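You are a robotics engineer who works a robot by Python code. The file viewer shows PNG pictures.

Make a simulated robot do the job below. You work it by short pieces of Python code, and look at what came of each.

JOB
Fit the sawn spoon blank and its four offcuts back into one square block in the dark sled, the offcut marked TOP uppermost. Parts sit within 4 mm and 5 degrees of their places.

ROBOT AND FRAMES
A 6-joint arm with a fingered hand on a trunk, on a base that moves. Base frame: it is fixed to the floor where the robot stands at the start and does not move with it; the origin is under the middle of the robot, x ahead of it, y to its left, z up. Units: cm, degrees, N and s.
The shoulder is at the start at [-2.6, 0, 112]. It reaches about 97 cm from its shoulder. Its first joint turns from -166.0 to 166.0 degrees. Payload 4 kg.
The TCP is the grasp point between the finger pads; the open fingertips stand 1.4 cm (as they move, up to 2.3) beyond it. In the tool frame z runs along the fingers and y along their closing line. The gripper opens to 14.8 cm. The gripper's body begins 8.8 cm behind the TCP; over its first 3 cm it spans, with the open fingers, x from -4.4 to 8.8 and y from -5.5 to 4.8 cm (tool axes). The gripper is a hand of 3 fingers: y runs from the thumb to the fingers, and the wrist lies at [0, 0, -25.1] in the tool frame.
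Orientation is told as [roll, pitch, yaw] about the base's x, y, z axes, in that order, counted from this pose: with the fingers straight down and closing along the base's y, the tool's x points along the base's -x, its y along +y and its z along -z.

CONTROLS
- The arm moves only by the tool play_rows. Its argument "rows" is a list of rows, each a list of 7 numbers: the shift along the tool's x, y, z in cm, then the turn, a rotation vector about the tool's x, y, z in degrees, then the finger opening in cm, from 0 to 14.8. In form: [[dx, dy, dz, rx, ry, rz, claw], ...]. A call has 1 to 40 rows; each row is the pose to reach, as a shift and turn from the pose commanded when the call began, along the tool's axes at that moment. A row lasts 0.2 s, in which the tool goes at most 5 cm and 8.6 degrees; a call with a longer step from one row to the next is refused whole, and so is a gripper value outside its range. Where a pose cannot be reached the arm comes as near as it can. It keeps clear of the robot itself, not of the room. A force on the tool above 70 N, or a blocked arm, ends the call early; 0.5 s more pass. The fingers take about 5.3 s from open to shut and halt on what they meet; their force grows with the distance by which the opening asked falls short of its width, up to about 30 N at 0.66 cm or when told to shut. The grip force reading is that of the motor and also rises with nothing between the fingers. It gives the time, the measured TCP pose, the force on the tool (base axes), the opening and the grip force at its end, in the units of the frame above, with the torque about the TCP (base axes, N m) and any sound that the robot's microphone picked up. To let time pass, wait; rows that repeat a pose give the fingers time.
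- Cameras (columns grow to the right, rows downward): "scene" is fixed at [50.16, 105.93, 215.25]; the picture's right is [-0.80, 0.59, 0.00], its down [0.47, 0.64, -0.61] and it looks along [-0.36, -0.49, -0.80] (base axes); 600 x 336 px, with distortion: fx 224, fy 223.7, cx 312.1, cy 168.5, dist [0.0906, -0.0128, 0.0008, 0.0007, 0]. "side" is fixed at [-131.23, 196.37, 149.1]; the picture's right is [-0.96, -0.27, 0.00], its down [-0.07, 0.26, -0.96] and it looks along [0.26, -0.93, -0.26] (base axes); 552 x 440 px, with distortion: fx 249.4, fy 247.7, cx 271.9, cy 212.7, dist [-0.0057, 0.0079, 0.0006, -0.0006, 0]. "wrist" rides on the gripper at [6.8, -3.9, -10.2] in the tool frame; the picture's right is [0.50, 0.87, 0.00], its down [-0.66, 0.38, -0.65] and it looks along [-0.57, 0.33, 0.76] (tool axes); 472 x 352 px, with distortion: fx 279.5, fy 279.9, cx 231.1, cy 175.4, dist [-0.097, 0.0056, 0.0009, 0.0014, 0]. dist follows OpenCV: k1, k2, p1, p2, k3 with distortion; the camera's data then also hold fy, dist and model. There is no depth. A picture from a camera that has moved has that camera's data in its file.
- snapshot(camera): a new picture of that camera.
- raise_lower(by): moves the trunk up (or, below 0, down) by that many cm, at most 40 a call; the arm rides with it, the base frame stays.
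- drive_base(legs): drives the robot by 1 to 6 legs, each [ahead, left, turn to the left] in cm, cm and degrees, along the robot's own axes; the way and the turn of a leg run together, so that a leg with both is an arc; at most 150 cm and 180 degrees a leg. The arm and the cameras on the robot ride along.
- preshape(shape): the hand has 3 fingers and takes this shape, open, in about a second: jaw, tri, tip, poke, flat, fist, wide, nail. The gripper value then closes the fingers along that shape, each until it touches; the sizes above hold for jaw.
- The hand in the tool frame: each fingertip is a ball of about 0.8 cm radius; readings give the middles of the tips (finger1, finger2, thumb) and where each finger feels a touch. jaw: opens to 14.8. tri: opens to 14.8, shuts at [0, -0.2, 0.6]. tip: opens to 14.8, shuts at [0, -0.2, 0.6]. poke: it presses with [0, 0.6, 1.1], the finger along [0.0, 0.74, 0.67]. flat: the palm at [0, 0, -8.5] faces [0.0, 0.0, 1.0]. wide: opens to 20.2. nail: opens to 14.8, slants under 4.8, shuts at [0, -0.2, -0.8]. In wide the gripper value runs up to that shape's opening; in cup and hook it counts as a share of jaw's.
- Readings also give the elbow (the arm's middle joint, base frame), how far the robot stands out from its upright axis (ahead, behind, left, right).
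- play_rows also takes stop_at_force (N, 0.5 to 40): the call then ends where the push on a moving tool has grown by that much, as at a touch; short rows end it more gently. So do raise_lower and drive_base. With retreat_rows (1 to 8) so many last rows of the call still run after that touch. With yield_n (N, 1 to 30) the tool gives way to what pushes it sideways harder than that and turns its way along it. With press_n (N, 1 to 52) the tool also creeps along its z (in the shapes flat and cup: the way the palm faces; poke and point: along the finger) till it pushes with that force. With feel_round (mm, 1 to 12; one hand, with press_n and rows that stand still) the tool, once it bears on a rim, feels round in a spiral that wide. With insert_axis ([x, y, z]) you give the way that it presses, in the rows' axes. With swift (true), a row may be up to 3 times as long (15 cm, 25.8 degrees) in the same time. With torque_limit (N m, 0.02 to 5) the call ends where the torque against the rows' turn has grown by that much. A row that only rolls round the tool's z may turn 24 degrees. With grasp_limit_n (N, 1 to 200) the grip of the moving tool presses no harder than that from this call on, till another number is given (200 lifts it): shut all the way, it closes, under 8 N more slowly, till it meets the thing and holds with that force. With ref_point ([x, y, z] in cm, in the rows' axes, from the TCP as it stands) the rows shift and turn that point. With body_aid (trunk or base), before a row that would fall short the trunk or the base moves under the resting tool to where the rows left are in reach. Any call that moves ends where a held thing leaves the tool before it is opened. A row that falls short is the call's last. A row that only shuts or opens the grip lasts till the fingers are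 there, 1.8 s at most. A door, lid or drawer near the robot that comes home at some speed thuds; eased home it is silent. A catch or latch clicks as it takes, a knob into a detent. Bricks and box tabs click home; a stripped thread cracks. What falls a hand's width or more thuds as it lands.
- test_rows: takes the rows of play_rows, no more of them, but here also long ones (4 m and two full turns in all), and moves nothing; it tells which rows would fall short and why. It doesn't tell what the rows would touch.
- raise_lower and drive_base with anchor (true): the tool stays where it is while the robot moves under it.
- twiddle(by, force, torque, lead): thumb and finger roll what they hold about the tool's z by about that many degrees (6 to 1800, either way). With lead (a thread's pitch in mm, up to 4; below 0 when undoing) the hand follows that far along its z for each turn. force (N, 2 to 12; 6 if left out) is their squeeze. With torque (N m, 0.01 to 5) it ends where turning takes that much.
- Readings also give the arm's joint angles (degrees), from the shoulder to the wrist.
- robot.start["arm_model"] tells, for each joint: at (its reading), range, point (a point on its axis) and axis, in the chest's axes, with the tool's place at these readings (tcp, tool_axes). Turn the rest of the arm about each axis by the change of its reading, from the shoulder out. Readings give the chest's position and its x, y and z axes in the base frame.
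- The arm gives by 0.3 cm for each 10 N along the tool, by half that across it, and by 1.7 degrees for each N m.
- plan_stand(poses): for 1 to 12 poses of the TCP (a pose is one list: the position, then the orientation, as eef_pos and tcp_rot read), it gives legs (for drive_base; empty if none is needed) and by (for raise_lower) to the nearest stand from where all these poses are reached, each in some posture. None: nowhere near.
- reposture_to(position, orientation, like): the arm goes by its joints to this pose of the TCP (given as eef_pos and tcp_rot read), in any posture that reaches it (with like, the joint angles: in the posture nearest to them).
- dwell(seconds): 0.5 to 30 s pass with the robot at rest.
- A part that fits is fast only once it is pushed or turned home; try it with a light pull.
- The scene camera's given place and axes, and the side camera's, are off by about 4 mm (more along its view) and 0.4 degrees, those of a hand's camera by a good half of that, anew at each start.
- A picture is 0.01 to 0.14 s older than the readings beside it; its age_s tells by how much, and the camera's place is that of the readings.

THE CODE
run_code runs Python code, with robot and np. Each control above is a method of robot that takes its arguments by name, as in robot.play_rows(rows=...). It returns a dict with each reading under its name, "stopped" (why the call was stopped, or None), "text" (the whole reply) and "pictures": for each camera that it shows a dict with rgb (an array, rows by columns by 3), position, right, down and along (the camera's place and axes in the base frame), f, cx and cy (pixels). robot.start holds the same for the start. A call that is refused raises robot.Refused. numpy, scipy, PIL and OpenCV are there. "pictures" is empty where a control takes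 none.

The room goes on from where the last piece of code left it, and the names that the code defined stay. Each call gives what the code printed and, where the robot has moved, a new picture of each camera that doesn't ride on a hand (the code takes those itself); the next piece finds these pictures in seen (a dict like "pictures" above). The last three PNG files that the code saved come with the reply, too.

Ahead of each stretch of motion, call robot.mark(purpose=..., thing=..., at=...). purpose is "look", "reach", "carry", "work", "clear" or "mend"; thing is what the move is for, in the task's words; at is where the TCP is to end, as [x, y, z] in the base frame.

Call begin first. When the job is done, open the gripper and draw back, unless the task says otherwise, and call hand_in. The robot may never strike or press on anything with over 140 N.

Request:
begin()

```text
The code runs in /workdir/runs/start0.
t: 0.0
eef_pos: [26.64, 22.09, 108.97]
tcp_rot: [-0.1, 0.0, 0.1]
contact_force: [0.0, -0.5, 0.2]
ft_torque: [0.02, 0.01, -0.01]
grip_width: 14.8
gripper_force: 0.1
shape: jaw
fingertips: [[7.07, 4.08, 0.62], [-7.08, 4.15, 0.61], [0.04, -8.23, 0.56]]
joint angles: [-40.6, -3.9, 0.0, 119.8, -6.0, 58.3, -46.5]
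elbow: [3.58, 0.64, 149.17]
trunk travel left (down, up): [-27.0, 4.7]
robot x, y, heading: [0.34, 0.37, -0.1]
stands out: [34.8, 28.2, 37.6, 26.0]
chest position: [-5.63, -0.08, 112.45]
chest axes: [[0.9905, 0.0, -0.1376], [0.0, 1.0, 0.0], [0.1376, 0.0, 0.9905]]
at 0 s; pictures: scene, side
```

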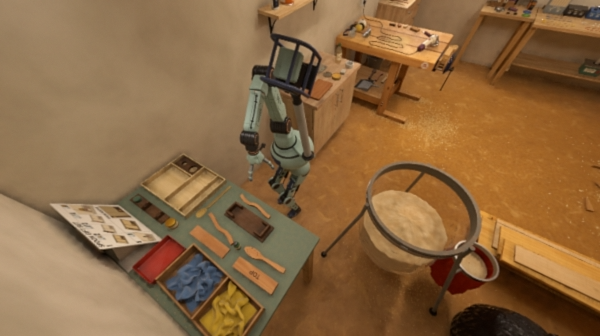

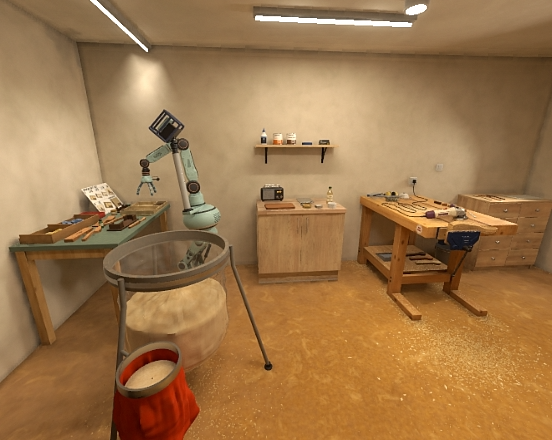

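```python
from PIL import Image
import cv2
print(robot.start.keys())
print(robot.start['arm_model'])
P=robot.start['pictures']
print({k:{kk:(vv if kk!='rgb' else vv.shape) for kk,vv in v.items()} for k,v in P.items()})
def crop(rgb,box,s,name):
    im=Image.fromarray(rgb).crop(box); im=im.resize((im.width*s,im.height*s),Image.BICUBIC); im.save(name)
crop(P['scene']['rgb'],(40,130,340,336),5,'a.png')
w=robot.snapshot(camera='wrist')
print(w['text'])
crop(w['pictures']['wrist']['rgb'],(0,0,472,352),2,'b.png')
crop(P['side']['rgb'],(0,150,200,300),6,'c.png')
```

```text
dict_keys(['stopped', 'text', 't', 'eef_pos', 'tcp_rot', 'contact_force', 'ft_torque', 'grip_width', 'gripper_force', 'shape', 'fingertips', 'joint angles', 'elbow', 'trunk travel left (down, up)', 'robot x, y, heading', 'stands out', 'chest position', 'chest axes', 'pictures', 'arm_model'])
{'at': [-40.6, -3.91, 0.0, 119.75, -6.05, 58.28, -46.48], 'range': [[-164.0, 164.0], [-84.0, 118.0], [0.0, 0.0], [2.0, 147.0], [-164.0, 164.0], [-115.0, 115.0], [-172.0, 172.0]], 'point': [[3.0, 0.0, -16.75], [3.0, 0.0, 0.0], [2.42, -0.5, 11.21], [3.94, 0.81, 37.61], [12.76, 8.36, 36.21], [28.82, 22.12, 25.97], [29.78, 22.12, 19.04]], 'axis': [[0.0, 0.0, -1.0], [-0.6507, 0.7593, 0.0], [0.0, 0.0, 0.0], [-0.6507, 0.7593, 0.0], [0.6834, 0.5857, -0.4358], [-0.6819, 0.7252, -0.0948], [0.1376, 0.0, -0.9905]], 'slides': [False, False, False, False, False, False, False], 'tcp': [32.27, 22.12, 1.14], 'tool_axes': [[-0.9905, 0.0001, -0.1376], [0.0001, 1.0, 0.0], [0.1376, 0.0, -0.9905]]}
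{'scene': {'position': array([ 50.16, 105.93, 215.25]), 'right': array([-0.8039,  0.5948,  0.    ]), 'down': array([ 0.4731,  0.6394, -0.6061]), 'along': array([-0.3605, -0.4873, -0.7954]), 'f': 224.0, 'cx': 312.1, 'cy': 168.5, 'fy': 223.7, 'dist': array([ 0.0906, -0.0128,  0.0008,  0.0007,  0.    ]), 'model': 'radial', 'age_s': 0.029, 'rgb': (336, 600, 3)}, 'wrist': {'position': array([ 19.82,  18.27, 119.43]), 'right': array([-5.007e-01,  8.657e-01, -3.000e-04]), 'down': array([0.6544, 0.3787, 0.6546]), 'along': array([ 0.5667,  0.3275, -0.756 ]), 'f': 279.5, 'cx': 231.1, 'cy': 175.4, 'fy': 279.9, 'dist': array([-0.097 ,  0.0056,  0.0009,  0.0014,  0.    ]), 'model': 'radial', 'age_s': 0.023, 'rgb': (352, 472, 3)}, 'side': {'position': array([-131.23,  196.37,  149.1 ]), 'right': array([-0.9639, -0.2664,  0.    ]), 'down': array([-0.0705,  0.2551, -0.9643]), 'along': array([ 0.2569, -0.9295, -0.2647]), 'f': 249.4, 'cx': 271.9, 'cy': 212.7, 'fy': 247.7, 'dist': array([-0.0057,  0.0079,  0.0006, -0.0006,  0.    ]), 'model': 'radial', 'age_s': 0.023, 'rgb': (440, 552, 3)}}
taken
at 0 s; pictures: a.png, b.png, c.png
```

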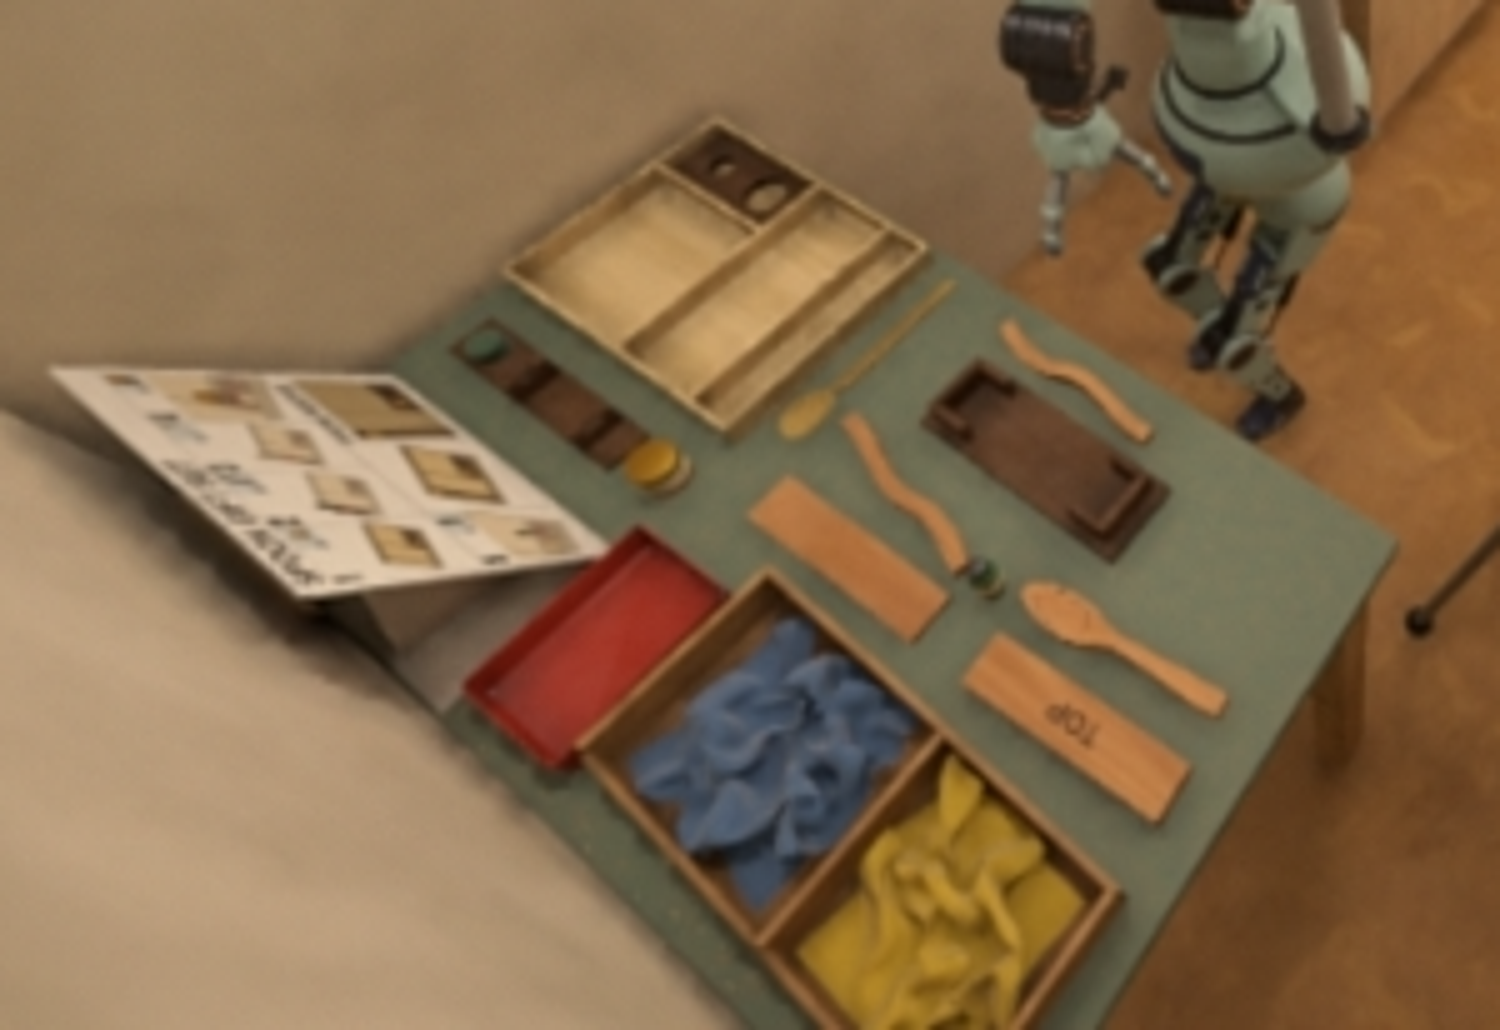

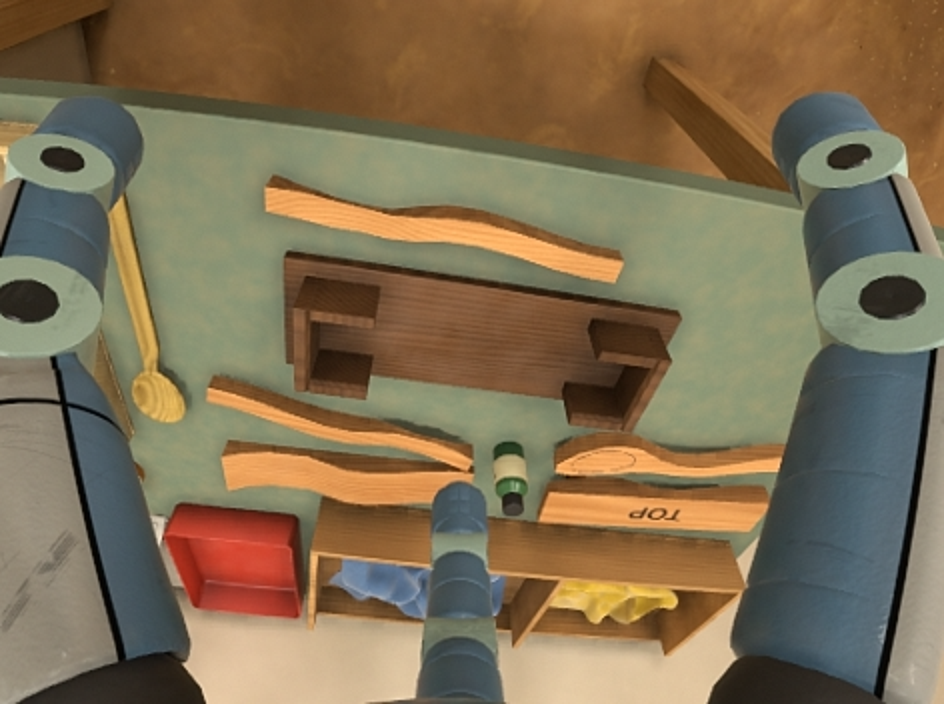

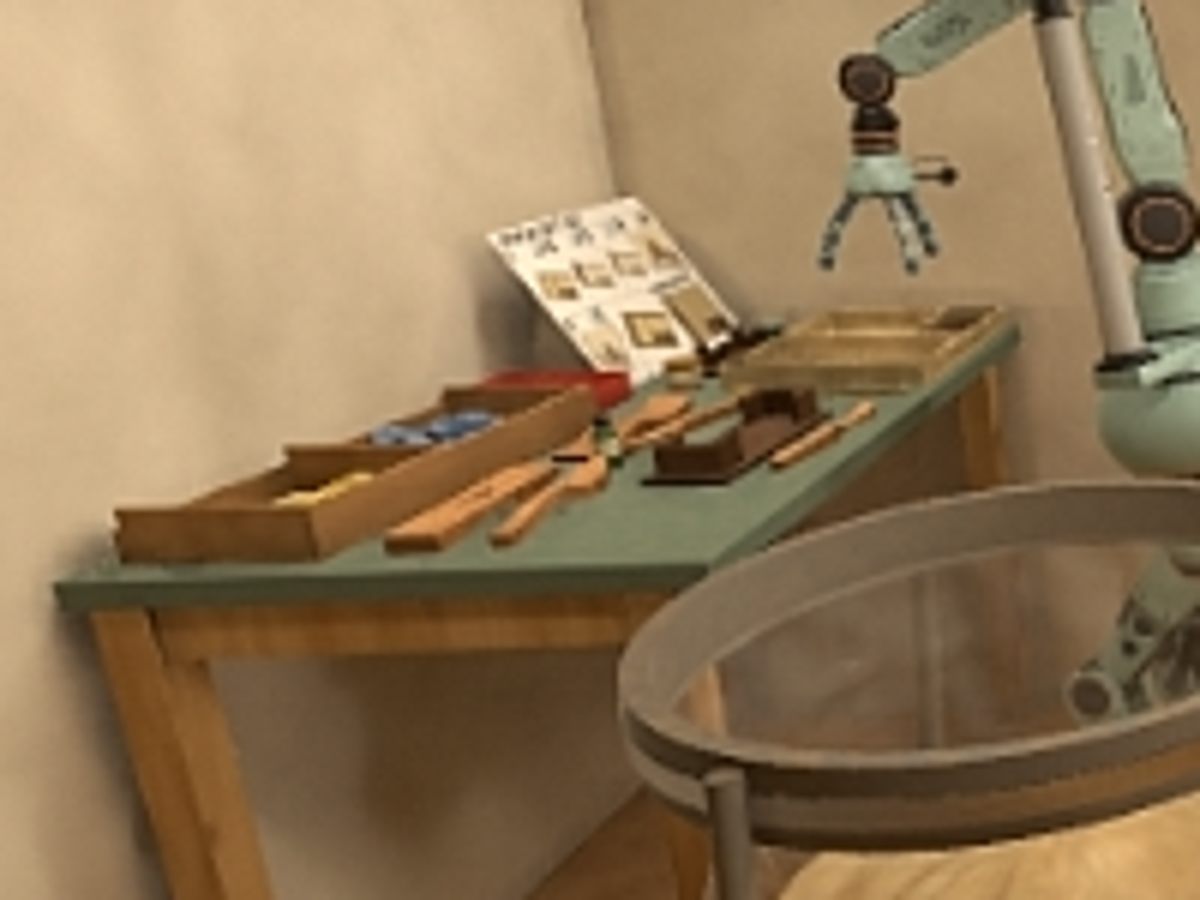

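```python
from scipy.spatial.transform import Rotation as Rot
import pickle
def snap(cam,n=6):
    ims=[]
    for i in range(n):
        p=robot.snapshot(camera=cam)['pictures'][cam]; ims.append(p['rgb'].astype(float))
    p=dict(p); p['rgb']=np.clip(np.mean(ims,0)+.5,0,255).astype(np.uint8); p['sd']=np.std(ims,0).mean()
    return p
def K(p): return np.array([[p['f'],0,p['cx']],[0,p['fy'],p['cy']],[0,0,1.]])
def Rc(p):
    R=np.array([p['right'],p['down'],p['along']],float); u,s,v=np.linalg.svd(R); return u@v
def proj(p,X):
    X=np.atleast_2d(X).astype(float); c=(X-p['position'])@Rc(p).T
    uv,_=cv2.projectPoints(c,np.zeros(3),np.zeros(3),K(p),np.array(p['dist'],float)); return uv[:,0]
def ray(p,uv):
    uv=np.atleast_2d(uv).astype(float)
    n=cv2.undistortPointsIter(uv[:,None],K(p),np.array(p['dist'],float),None,None,(3,50,1e-9))[:,0]
    d=np.c_[n,np.ones(len(n))]@Rc(p); return d/np.linalg.norm(d,axis=1)[:,None]
def bp(p,uv,z):
    d=ray(p,uv); t=(z-p['position'][2])/d[:,2]; return p['position']+d*t[:,None]
def tri(obs):
    A=np.zeros((3,3));b=np.zeros(3)
    for p,uv in obs:
        d=ray(p,uv)[0];M=np.eye(3)-np.outer(d,d);A+=M;b+=M@p['position']
    X=np.linalg.solve(A,b); return X,[np.round(proj(p,X)[0]-uv,1) for p,uv in obs]
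S0=snap('scene',10);D0=snap('side',10);W0=snap('wrist',10)
print(S0['sd'],D0['sd'],W0['sd'])
def zoom(p,box,s,name,pts=None,lines=None,grid=10,gamma=1,rot=False):
    rgb=p['rgb'] if isinstance(p,dict) else p
    x0,y0,x1,y1=box
    im=cv2.resize(rgb[y0:y1,x0:x1],None,fx=s,fy=s,interpolation=cv2.INTER_CUBIC)
    if gamma!=1: im=(255*(im/255.)**gamma).astype(np.uint8)
    im=np.ascontiguousarray(im)
    f=lambda q:(int(round((q[0]-x0+.5)*s)),int(round((q[1]-y0+.5)*s)))
    if grid:
        for x in range((x0//grid+1)*grid,x1,grid):
            a=f((x,y0)); cv2.line(im,(a[0],0),(a[0],8),(255,255,0),1); cv2.putText(im,str(x),(a[0]-12,20),0,.4,(255,255,0),1)
        for y in range((y0//grid+1)*grid,y1,grid):
            a=f((x0,y)); cv2.line(im,(0,a[1]),(8,a[1]),(255,255,0),1); cv2.putText(im,str(y),(10,a[1]+4),0,.4,(255,255,0),1)
    if pts is not None:
        for q in pts: cv2.circle(im,f(q),3,(0,255,255),1)
    if lines is not None:
        for L in lines:
            for a,b in zip(L[:-1],L[1:]): cv2.line(im,f(a),f(b),(0,255,255),1,cv2.LINE_AA)
    if rot: im=im[::-1,::-1]
    Image.fromarray(im).save(name)
zoom(W0,(90,75,250,275),7,'a.png');zoom(W0,(230,95,410,285),7,'b.png');zoom(S0,(180,185,300,305),11,'c.png')
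```

```text
0.705111218377743 0.7523847205139096 3.3336174015047355
at 0 s; pictures: a.png, b.png, c.png
```

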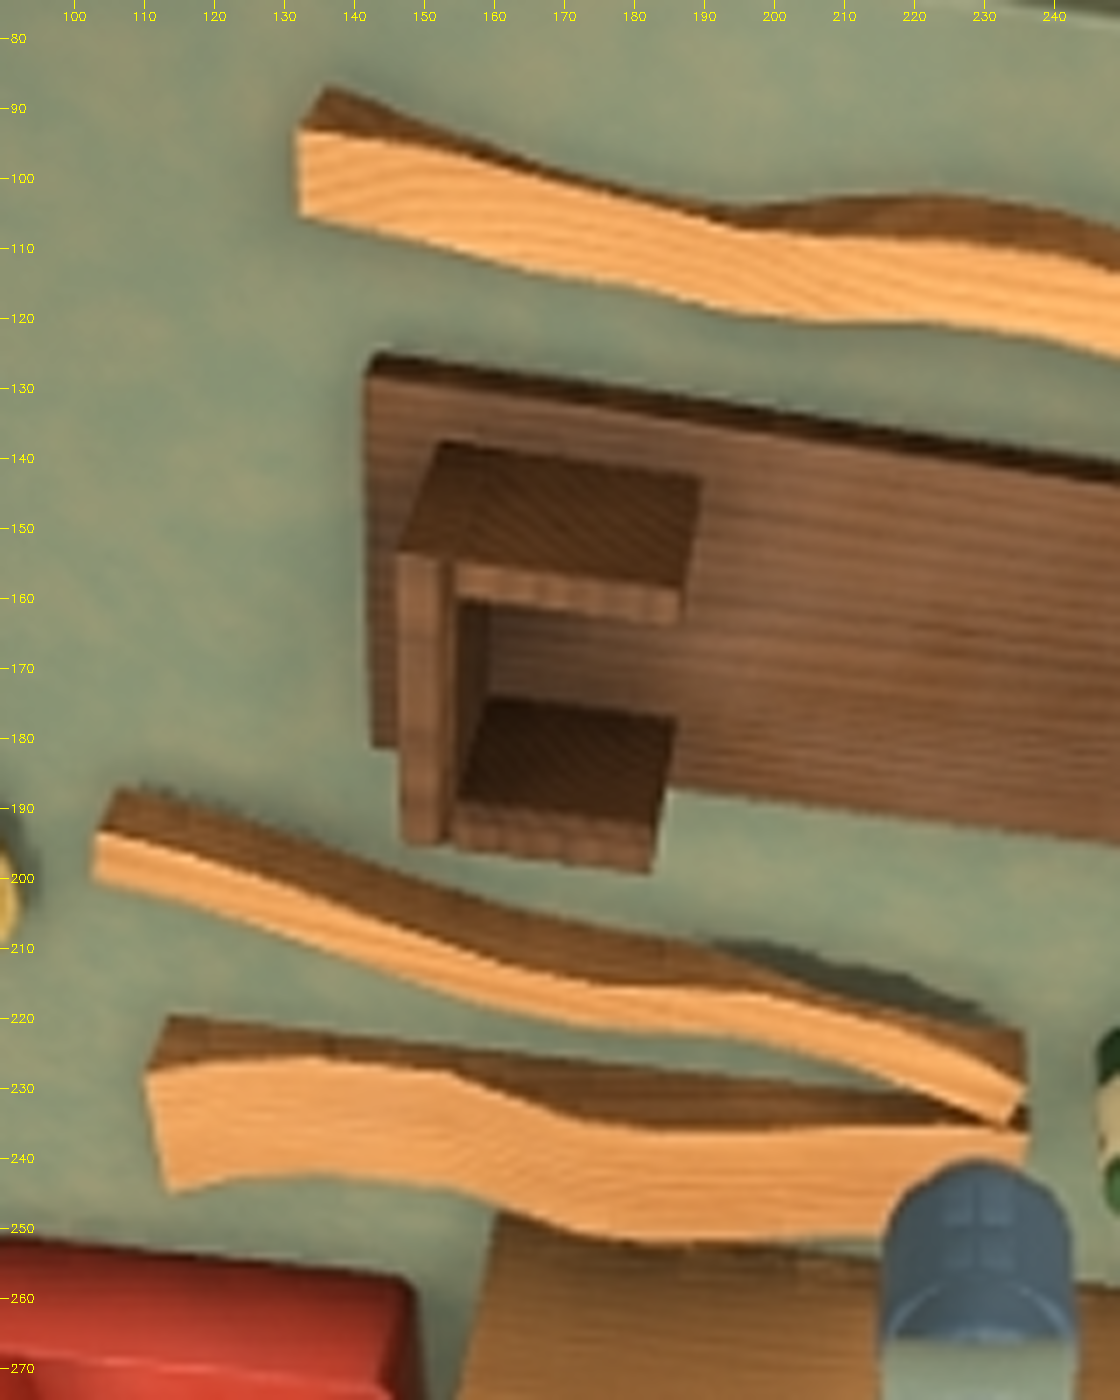

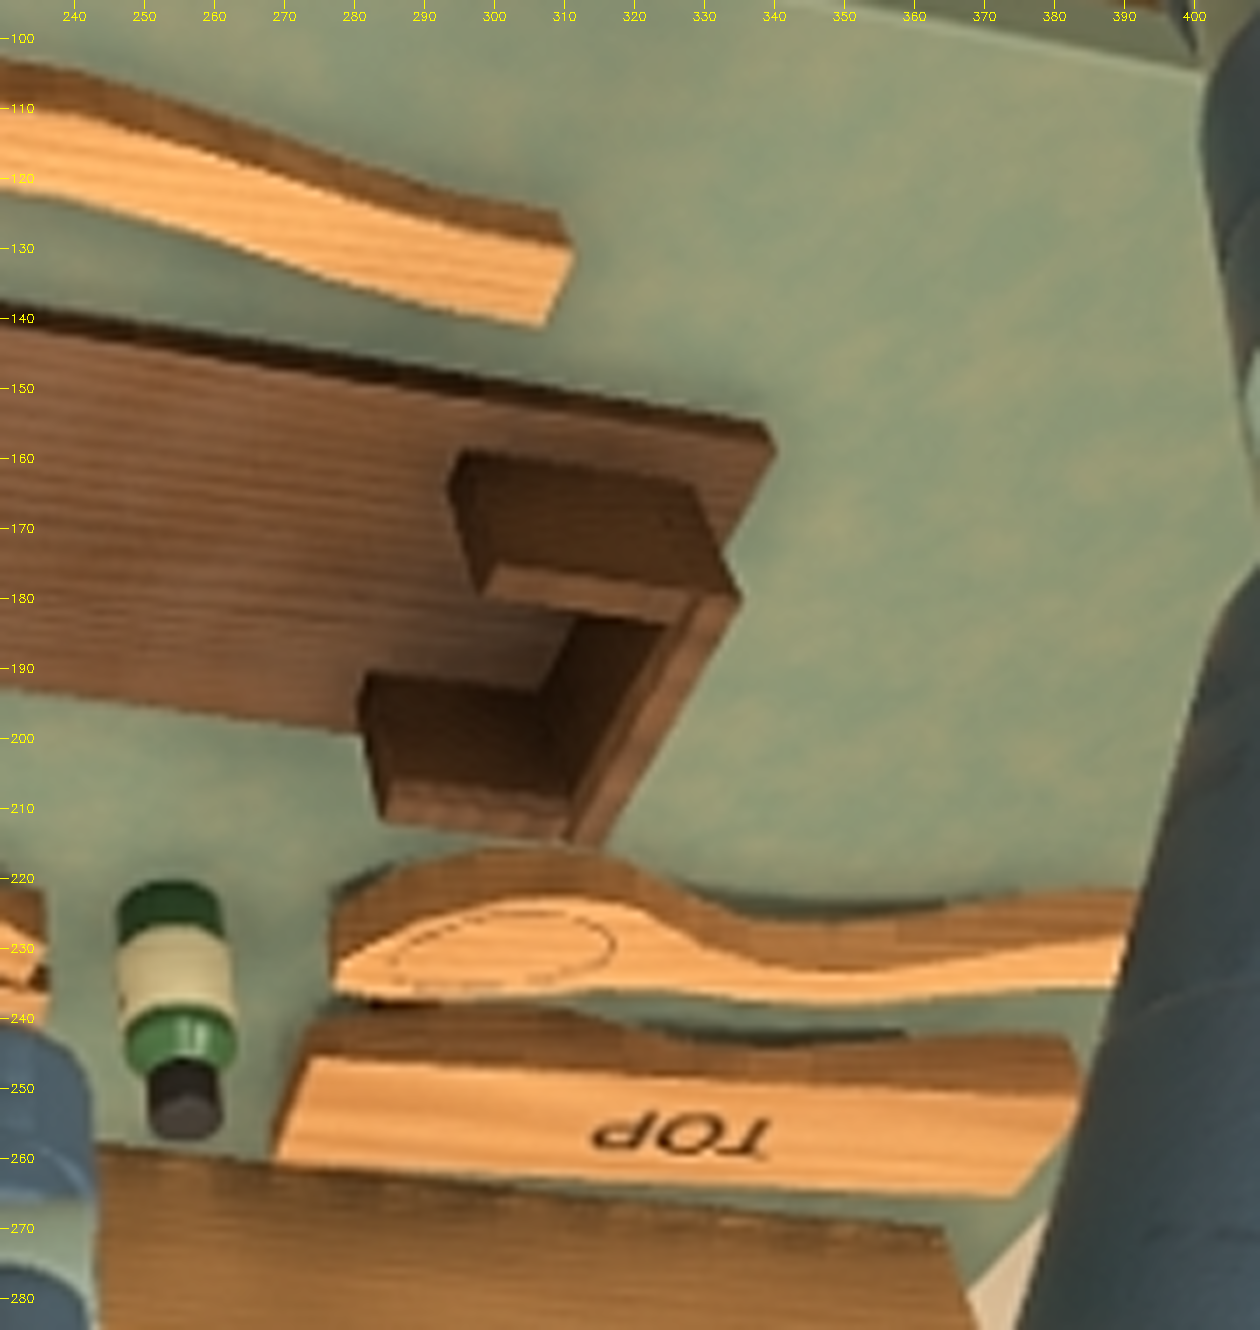

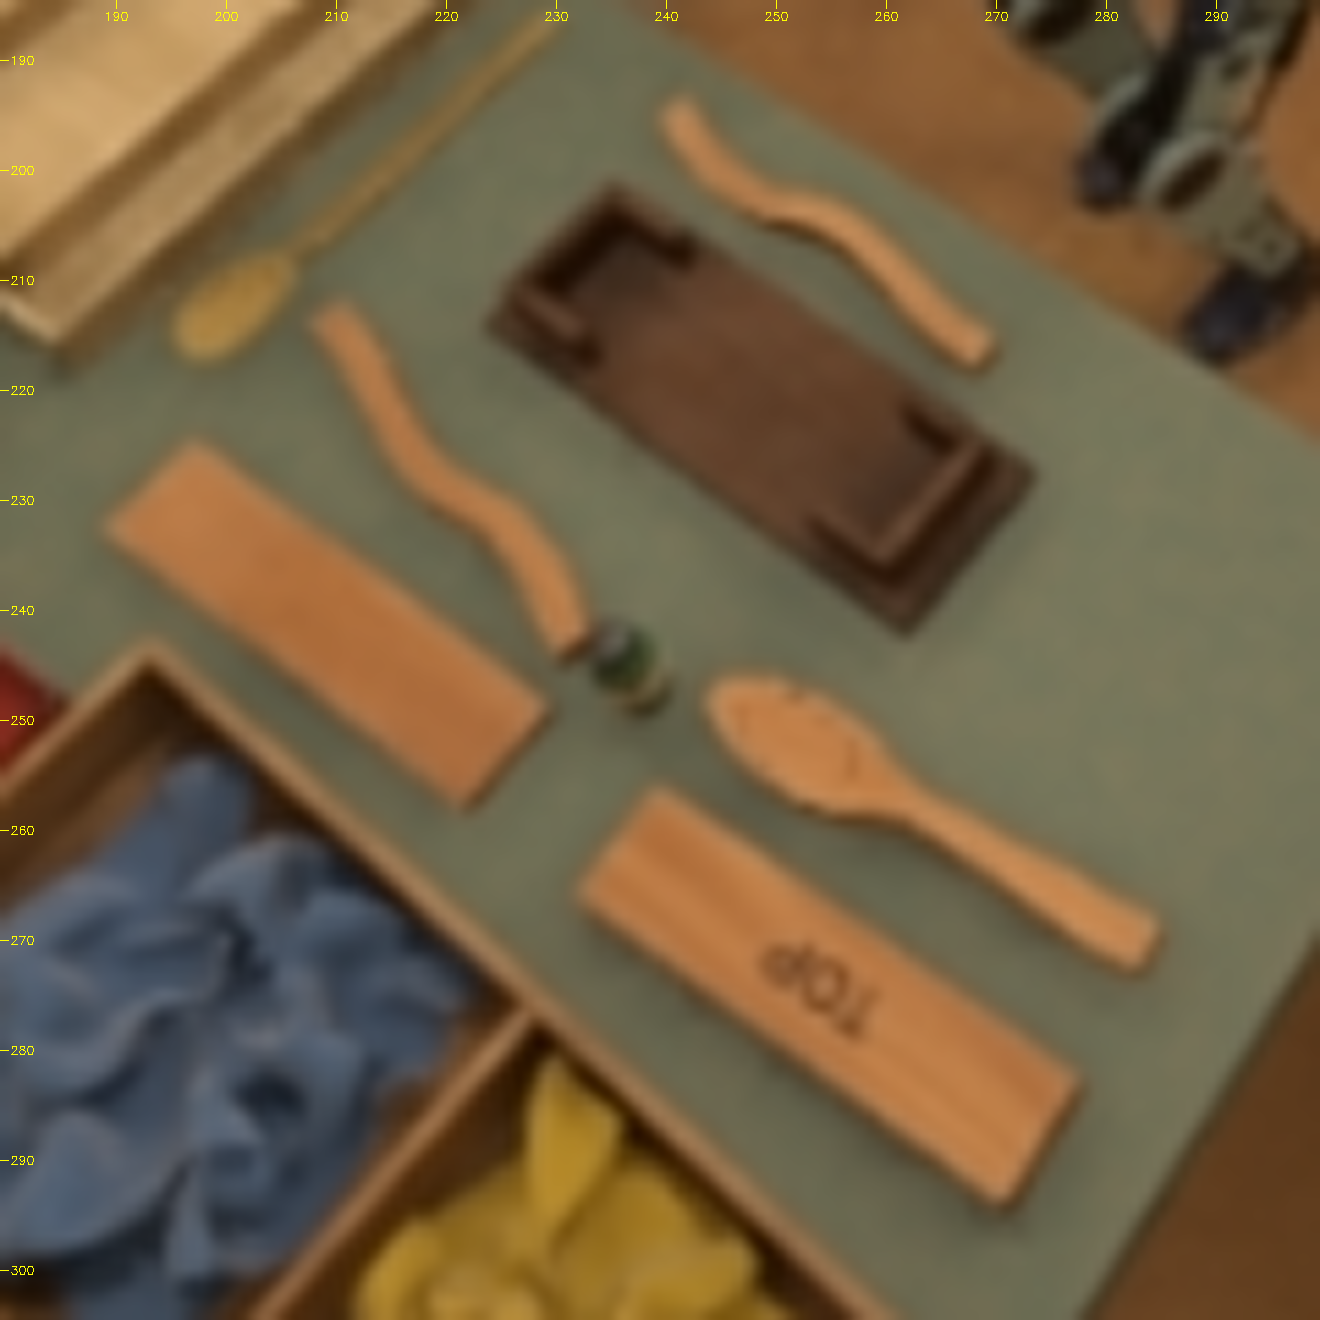

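```python
np.set_printoptions(precision=2,suppress=True,linewidth=150)
pairs={'sled base near-left top':((141.5,128.5),(235,200.7)),
'sled base near-right top':((340.3,158.5),(273.8,227)),
'sled far-left':((142.5,181.3),(223.5,213.5)),
'wall near right':((335.3,180),(269.3,224)),
'wall far right':((315,216),(260,236)),
'TOP near-left':((274,245.5),(239.3,256)),
'TOP near right':((384,251.3),(277.7,283)),
'TOP far right':((374.3,265.3),(270.5,294.3)),
'TOP far left':((268.3,260.5),(231.7,265.5)),
'bot near left':((110.3,228),(197.3,224.3)),
'bot far left':((113.5,245),(188.7,232.5)),
'bot near right':((236.3,236.5),(229.5,249)),
'A l near':((131.7,93),(241.7,193)),
'A l far':((132.2,105.3),(239.2,195.3)),
'A r near':((311.3,129.7),(270,215.5)),
'A r far':((307,141.3),(268,218.2)),
'B l near':((103.3,193.5),(211,211.8)),
'B l far':((102.5,200),(207.7,213.8)),
'B r near':((236,229.5),(233,241.5)),
'B r far':((233,235.3),(230,244)),
}
for k,(a,b) in pairs.items(): print(k,*tri([(W0,a),(S0,b)]))
zoom(D0,(55,205,155,255),14,'a.png')
```

```text
sled base near-left top [46.68 16.89 82.89] [array([-5.4,  2.3]), array([1.3, 0.5])]
sled base near-right top [35.44 47.59 83.08] [array([-3.7,  2.1]), array([ 1.1, -0.2])]
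sled far-left [56.55 20.83 83.09] [array([-2.3,  1. ]), array([0.6, 0.3])]
wall near right [37.13 46.35 87.49] [array([-3.9,  2.2]), array([ 1.2, -0.2])]
wall far right [45.14 49.43 87.38] [array([-2.7,  1.4]), array([ 0.9, -0.1])]
TOP near-left [59.44 51.26 84.24] [array([-2.4,  1.3]), array([1.1, 0.1])]
TOP near right [49.26 75.41 83.97] [array([-2.2,  1. ]), array([ 1. , -0.2])]
TOP far right [54.49 77.73 84.24] [array([-2.9,  1.4]), array([ 1.5, -0.3])]
TOP far left [64.7  53.43 84.41] [array([-2.3,  1.3]), array([1.2, 0.1])]
bot near left [71.63 18.89 84.1 ] [array([-2.2,  0.9]), array([0.7, 0.4])]
bot far left [77.21 20.97 84.17] [array([-1.9,  0.8]), array([0.7, 0.4])]
bot near right [62.41 43.66 82.7 ] [array([-2.1,  1.1]), array([0.9, 0.2])]
A l near [40.92 14.13 83.62] [array([-2.9,  1.2]), array([0.6, 0.2])]
A l far [42.96 14.69 83.34] [array([-3.4,  1.4]), array([0.7, 0.3])]
A r near [33.57 39.64 83.25] [array([-3.8,  2.3]), array([ 1. , -0.2])]
A r far [35.52 40.47 83.21] [array([-3.4,  2.1]), array([ 1. , -0.1])]
B l near [62.3  15.41 83.84] [array([-1.6,  0.6]), array([0.4, 0.3])]
B l far [64.36 15.57 83.74] [array([-2.1,  0.8]), array([0.6, 0.4])]
B r near [58.98 41.5  83.99] [array([-2.3,  1.2]), array([1. , 0.2])]
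B r far [60.89 41.88 84.07] [array([-2.4,  1.3]), array([1. , 0.2])]
at 0 s; pictures: a.png
```

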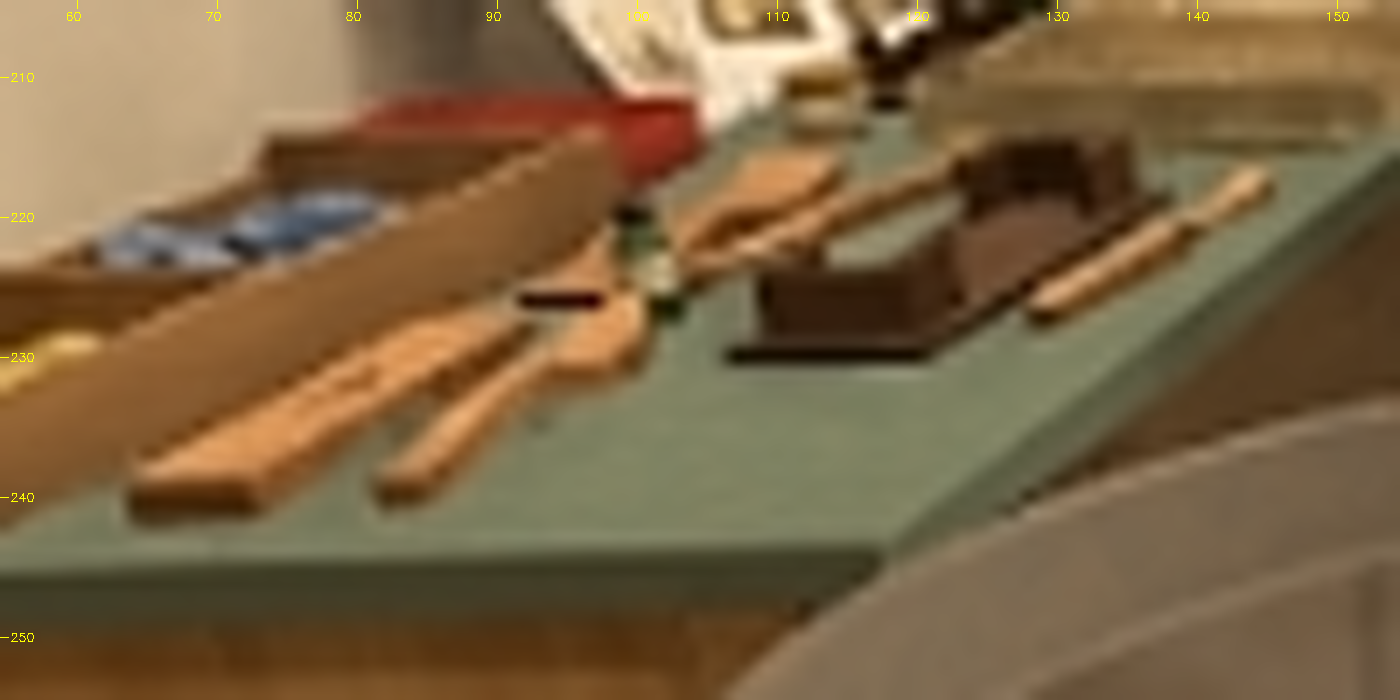

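```python
L=[proj(D0,np.array([[x,0,z] for z in range(0,121,10)])) for x in (-20,-10,0,10,20,30)]+[proj(D0,np.array([[x,0,82] for x in range(-20,41,10)]))]
zoom(D0,(110,100,260,320),6,'a.png',lines=L,gamma=.7)
zoom(S0,(215,20,345,270),6,'b.png',gamma=.7)
e=bp(W0,[(5,46),(90,55),(200,69),(300,86),(400,105)],82); print(e)
print(bp(S0,[(236,185),(299,224),(319.5,238),(278,305)],82))
zoom(W0,(0,0,472,352),3,'c.png',grid=20)
```

```text
[[43.13 -3.94 82.  ]
 [38.91  7.47 82.  ]
 [33.56 21.35 82.  ]
 [28.67 34.55 82.  ]
 [23.   49.46 82.  ]]
[[41.34  4.24 82.  ]
 [22.36 54.56 82.  ]
 [17.44 69.15 82.  ]
 [54.51 83.12 82.  ]]
at 0 s; pictures: a.png, b.png, c.png
```

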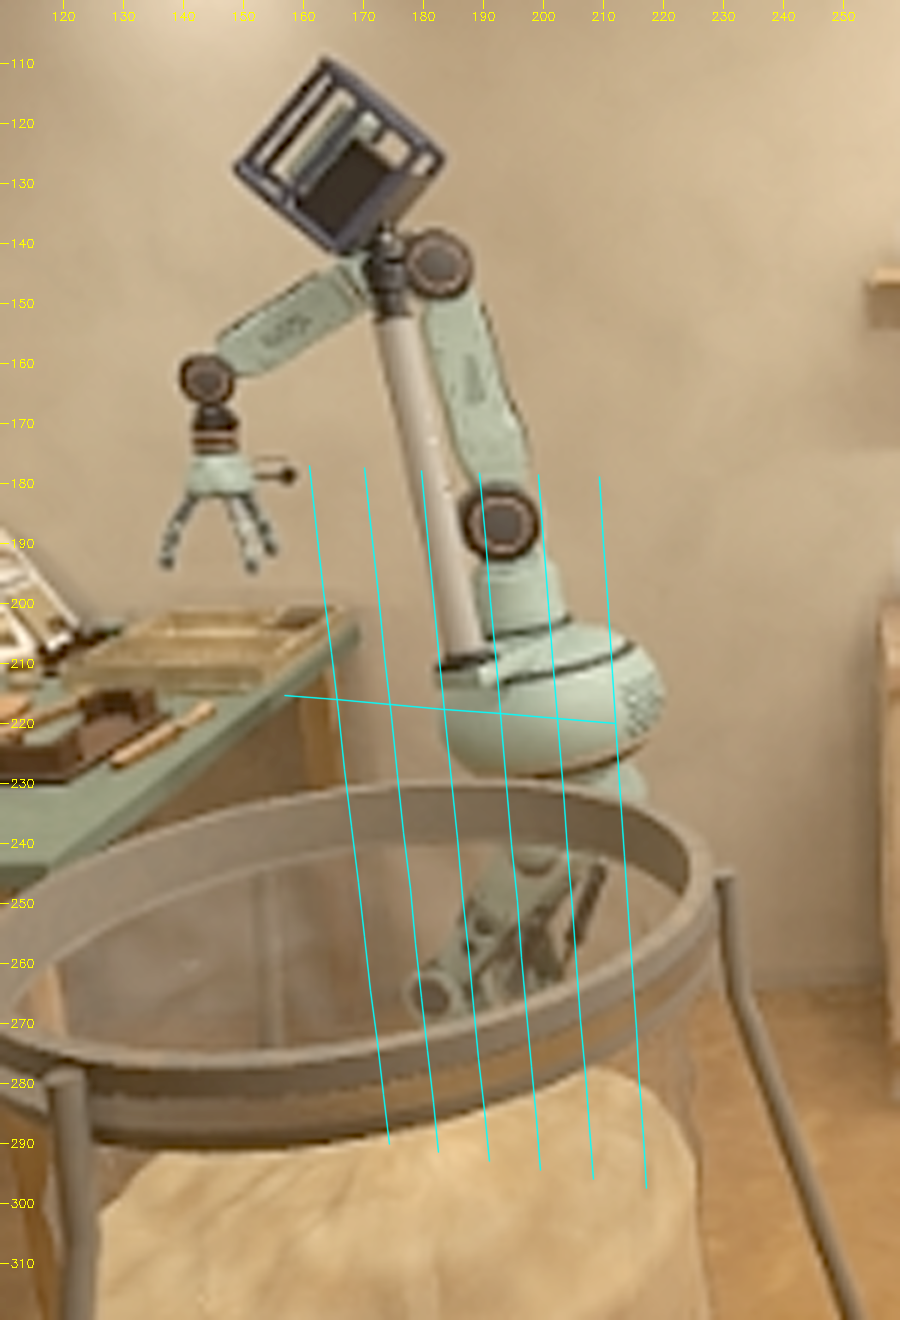

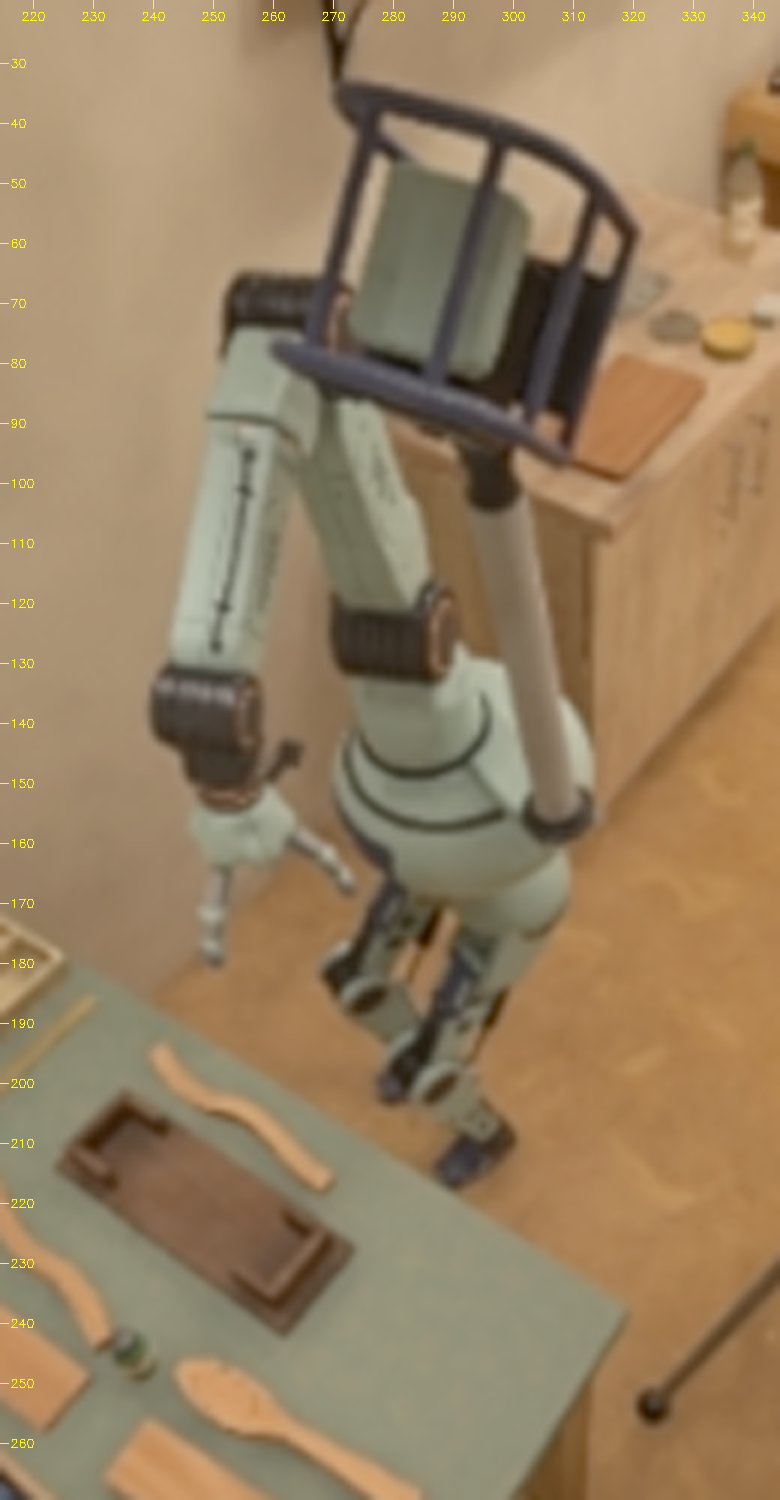

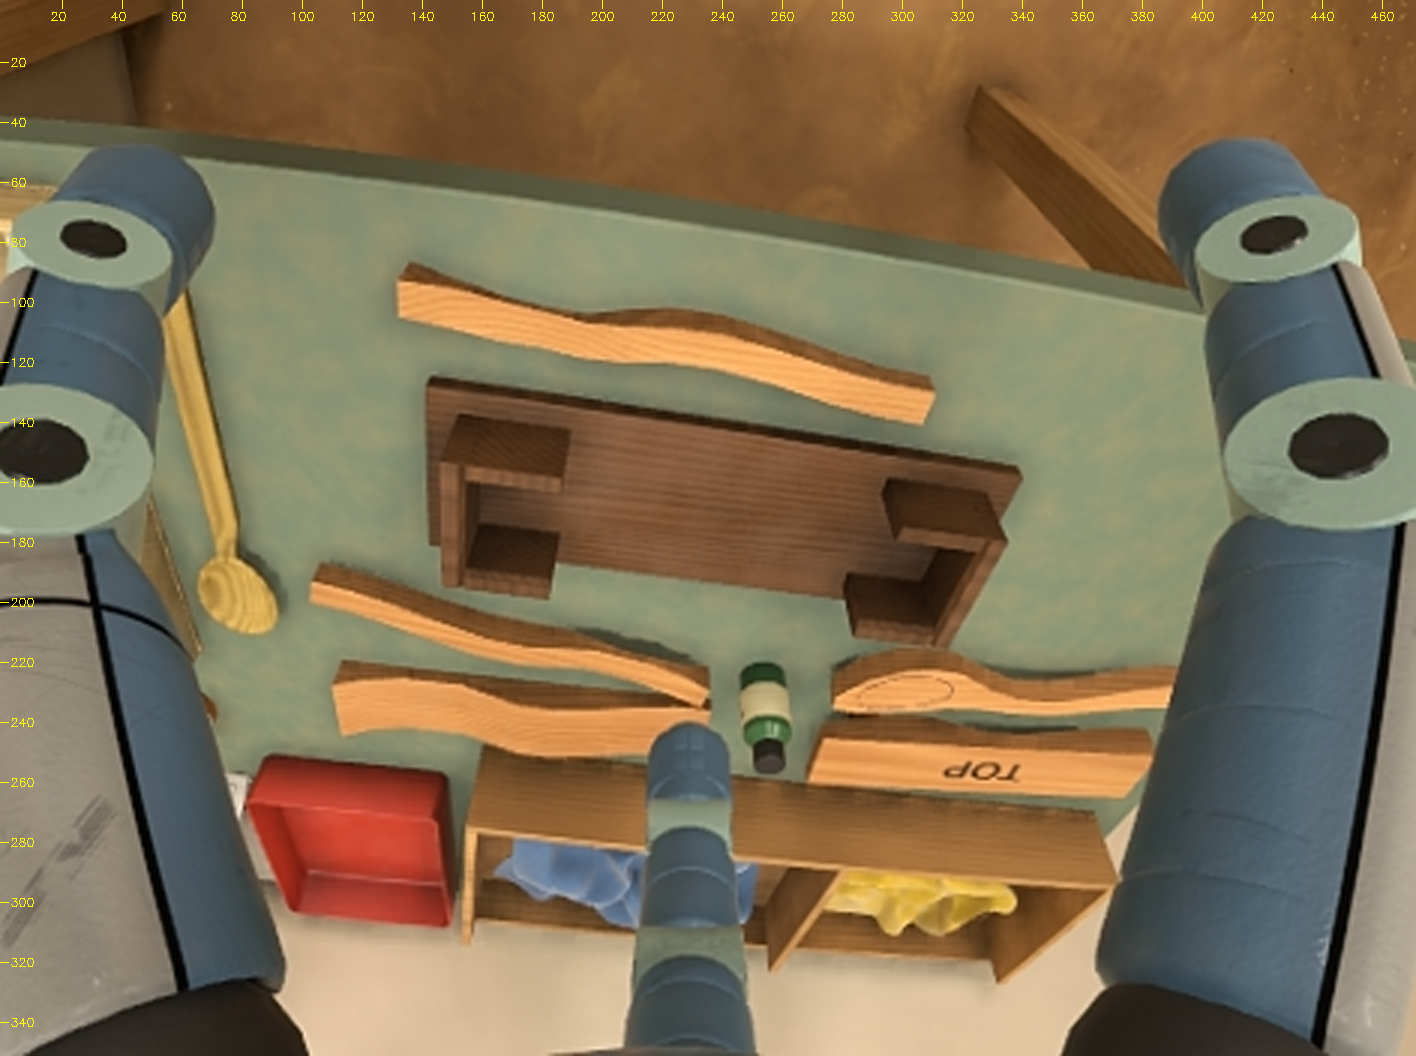

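```python
from scipy.optimize import least_squares
AM=robot.start['arm_model']
R0=np.diag([-1.,1,-1])
def rpy2R(r): return Rot.from_euler('xyz',r,degrees=True).as_matrix()@R0
def R2rpy(R): return Rot.from_matrix(R@R0.T).as_euler('xyz',degrees=True)
def Rz(a): return Rot.from_euler('z',a,degrees=True).as_matrix()
def Rax(ax,a): ax=np.array(ax,float); return Rot.from_rotvec(ax/np.linalg.norm(ax)*np.radians(a)).as_matrix()
J=[0,1,3,4,5,6]
def fk(q):
    p=np.array(AM['tcp'],float);R=np.array(AM['tool_axes']).T
    for k in range(5,-1,-1):
        j=J[k];M=Rax(AM['axis'][j],q[k]-AM['at'][j]);o=np.array(AM['point'][j]);p=o+M@(p-o);R=M@R
    return p,R
q0=np.array(AM['at'])[J]
C0p=np.array(robot.start['chest position']);C0R=np.array(robot.start['chest axes']).T
def ik(p,R,chest,qi):
    cp,cR=chest;pl=cR.T@(p-cp);Rl=cR.T@R
    def f(q):
        a,B=fk(q);return np.r_[a-pl,20*Rot.from_matrix(B@Rl.T).as_rotvec()]
    s=least_squares(f,qi);return s.x,np.linalg.norm(s.fun)
TA=20.65;TN=Rz(TA)[:,0];TU=Rz(TA)[:,1];Z=np.array([0,0,1.])
def T(n,u,z): return n*TN+u*TU+z*Z
def toT(X): return np.asarray(X)@Rz(TA)
def Rh(yaw,tilt=0,flip=False):
    # yaw: part's yaw in base; tilt>0: hand body leans to far side; flip: thumb on far side
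    return Rax(Rz(yaw)[:,1],tilt)@rpy2R([0,0,yaw+(90 if flip else -90)])
for (n,u,h) in [(17,31,TA),(17,33,10),(18,34,5)]:
    b=T(n,u,0);ch=(b+Rz(h)@C0p,Rz(h)@C0R);print(n,u,h,b)
    for name,p,R,j6 in [('bot',T(76.7,5.6,84),Rh(20.4),0),('bot up',T(76.7,5.6,96),Rh(20.4),0),('TOP',T(76,40,84),Rh(22.8),0),('A',T(45,13.4,84),Rh(16,-15),0),('A up',T(45,13.4,90),Rh(16,-15),0),('B',T(68,3.5,84),Rh(7.4,15,True),160),('Bup',T(68,3.5,94),Rh(7.4,0,True),160),('pl',T(57,17.4,87),Rh(20,55),0),('plA',T(53,17.4,87),Rh(20,65),0)]:
        print('  ',name,*ik(p,R,ch,[10,40,80,0,60,j6]))
print('ring',toT(bp(S0,[(368,190),(385,170),(420,165)],80)),toT(bp(S0,[(368,190),(385,170),(420,165)],100)),toT(bp(S0,[(323,254)],2)))
print('leg',toT(bp(W0,[(328,29)],0)))
print('bottle',toT(tri([(W0,(256,254)),(S0,(235.5,243))])[0]),toT(bp(W0,[(253.5,225)],82)))
print('box',toT(bp(W0,[(160,248),(364,270)],82)),toT(tri([(W0,(155.5,276)),(S0,(193,243.5))])[0]))
```

```text
17 31 20.65 [ 4.98 35.    0.  ]
   bot [ 22.15  58.8   55.06   3.47  58.85 -23.51] 2.292896307402946e-14
   bot up [ 22.69  49.79  52.67   3.23  70.27 -23.34] 2.931794049302185e-14
   TOP [-8.41 49.94 73.07 -1.53 49.17  7.18] 3.551231846282954e-14
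   A [ 34.74  24.32 143.65 -57.14 -14.07  28.39] 2.975931806885626e-11
   A up [  35.67   12.67  143.93   72.75   12.66 -101.19] 1.2994677170903066e-11
   B [ 25.75  58.4   57.91   0.16  71.2  167.2 ] 4.0894441418696324e-14
   Bup [ 27.72  38.9   78.27   4.42  55.9  163.27] 1.5228659410830375e-09
   pl [ 12.11  61.75  62.37  -8.52 102.27  -9.75] 2.3241188168319076e-14
   plA [ 12.37  63.61  65.99 -10.22 106.69  -9.47] 1.94052302560043e-11
17 33 10 [ 4.27 36.88  0.  ]
   bot [ 13.43  60.45  50.76   2.08  61.11 -24.72] 2.1657342497002623e-14
   bot up [ 13.76  51.69  48.13   1.96  72.51 -24.63] 1.789987240370359e-14
   TOP [-16.8   49.7   74.14  -3.05  48.62   5.86] 1.7631668829111876e-12
   A [ 27.99  24.49 141.08 -66.46 -12.98  33.88] 4.360995767990337e-09
   A up [ 28.72  13.37 141.36  65.07  13.39 -97.2 ] 2.2639577820744757e-09
   B [ 17.01  60.14  53.25  -1.49  73.58 166.04] 3.410882346177211e-14
   Bup [ 18.96  40.16  74.88   3.03  57.51 162.18] 4.886874349534123e-13
   pl [  3.72  62.48  60.33 -11.18 103.19 -10.95] 3.2285193288039307e-13
   plA [  4.1   64.26  64.04 -13.11 107.58 -10.59] 1.2405298078590584e-10
18 34 5 [ 4.85 38.16  0.  ]
   bot [  9.73  59.39  52.8    1.53  60.02 -25.81] 1.6120247239936982e-08
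   bot up [  9.97  50.5   50.29   1.43  71.42 -25.74] 2.5327225131379273e-14
   TOP [-20.76  48.29  77.62  -3.85  46.76   5.41] 9.08903089071537e-12
   A [ 25.99  24.36 141.08 -68.96 -13.19  33.36] 3.95762602521347e-14
   A up [ 26.67  13.24 141.36  64.12  13.93 -99.19] 3.0608889463353286e-14
   B [ 13.35  59.31  54.75  -2.35  72.71 165.12] 7.690702964738636e-09
   Bup [ 15.36  39.57  75.77   2.48  57.06 161.03] 2.002040477303913e-14
   pl [  0.05  61.34  62.91 -12.55 101.62 -11.34] 2.2093898422928905e-13
   plA [  0.51  63.25  66.39 -14.59 106.1  -10.88] 1.1501489872097435e-10
ring [[ -7.62  68.84  80.  ]
 [-30.69  72.08  80.  ]
 [-49.17  91.93  80.  ]] [[  5.97  70.7  100.  ]
 [-13.69  73.46 100.  ]
 [-29.43  90.38 100.  ]] [[25.3  55.21  2.  ]]
leg [[44.31 52.49  0.  ]]
bottle [70.29 22.1  88.99] [[69.77 22.27 82.  ]]
box [[81.64  2.71 82.  ]
 [83.57 55.08 82.  ]] [82.64  2.6  88.81]
at 0 s; pictures: none, as the robot has not moved
```

```python
print('lknee',tri([(S0,(288,200)),(D0,(181.5,265))]))
print('mast base',tri([(S0,(308,156)),(D0,(187,210))]))
print('lfoot',bp(S0,[(288,216),(300,209),(278,202)],2))
print('ring joint',tri([(S0,(368,205)),(D0,(121,283))]),tri([(S0,(422,172)),(D0,(229,248))]))
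print('ring foot',bp(S0,[(323,254),(434,312)],2),bp(D0,[(268,366)],2))
for z in (70,80,90): print(z,toT(bp(S0,[(368,195),(372,180),(385,169),(405,164)],z)), toT(bp(D0,[(104,264),(130,240),(170,230),(210,231),(228,245)],z)))
poses=[list(T(76.7,5.6,84))+list(R2rpy(Rh(20.4))),list(T(76,40,84))+list(R2rpy(Rh(22.8))),list(T(45,13.4,84))+list(R2rpy(Rh(16,-12))),list(T(57,17.4,87))+list(R2rpy(Rh(20,55))),list(T(68,3.5,84))+list(R2rpy(Rh(7.4,15,True)))]
print(robot.plan_stand(poses=[[float(x) for x in p] for p in poses])['text'])
```

```text
lknee (array([ 8.25, 13.07, 38.63]), [array([ 0. , -0.4]), array([-0.3,  0.2])])
mast base (array([-8.84, 21.43, 95.72]), [array([ 0.1, -1. ]), array([-0.6,  0.6])])
lfoot [[  9.86   9.88   2.  ]
 [ -4.49  10.72   2.  ]
 [  9.7  -10.14   2.  ]]
ring joint (array([-16.07,  82.18,  75.9 ]), [array([ 4.8, 22.3]), array([ 21.3, -17. ])]) (array([-69.35,  73.79,  88.52]), [array([ 0.5, -3.8]), array([-3.3,  3.4])])
ring foot [[  4.2   60.59   2.  ]
 [-39.16 144.1    2.  ]] [[-92.28  65.31   2.  ]]
70 [[-10.4   69.7   70.  ]
 [-24.54  66.71  70.  ]
 [-40.15  71.01  70.  ]
 [-53.67  82.48  70.  ]] [[ 46.6   65.24  70.  ]
 [ 49.23  20.35  70.  ]
 [ 22.98  -3.26  70.  ]
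 [-15.52   3.16  70.  ]
 [-35.11  39.18  70.  ]]
80 [[ -3.88  70.51  80.  ]
 [-17.05  67.72  80.  ]
 [-31.58  71.72  80.  ]
 [-44.17  82.41  80.  ]] [[ 33.94  86.07  80.  ]
 [ 36.24  46.86  80.  ]
 [ 13.3   26.24  80.  ]
 [-20.32  31.84  80.  ]
 [-37.44  63.31  80.  ]]
90 [[  2.64  71.32  90.  ]
 [ -9.55  68.74  90.  ]
 [-23.01  72.44  90.  ]
 [-34.67  82.33  90.  ]] [[ 21.28 106.91  90.  ]
 [ 23.24  73.37  90.  ]
 [  3.63  55.73  90.  ]
 [-25.13  60.52  90.  ]
 [-39.78  87.43  90.  ]]
legs: [[15.0, 15.0, 0.0]]
by: -20.0
at 0 s; pictures: scene, side
```

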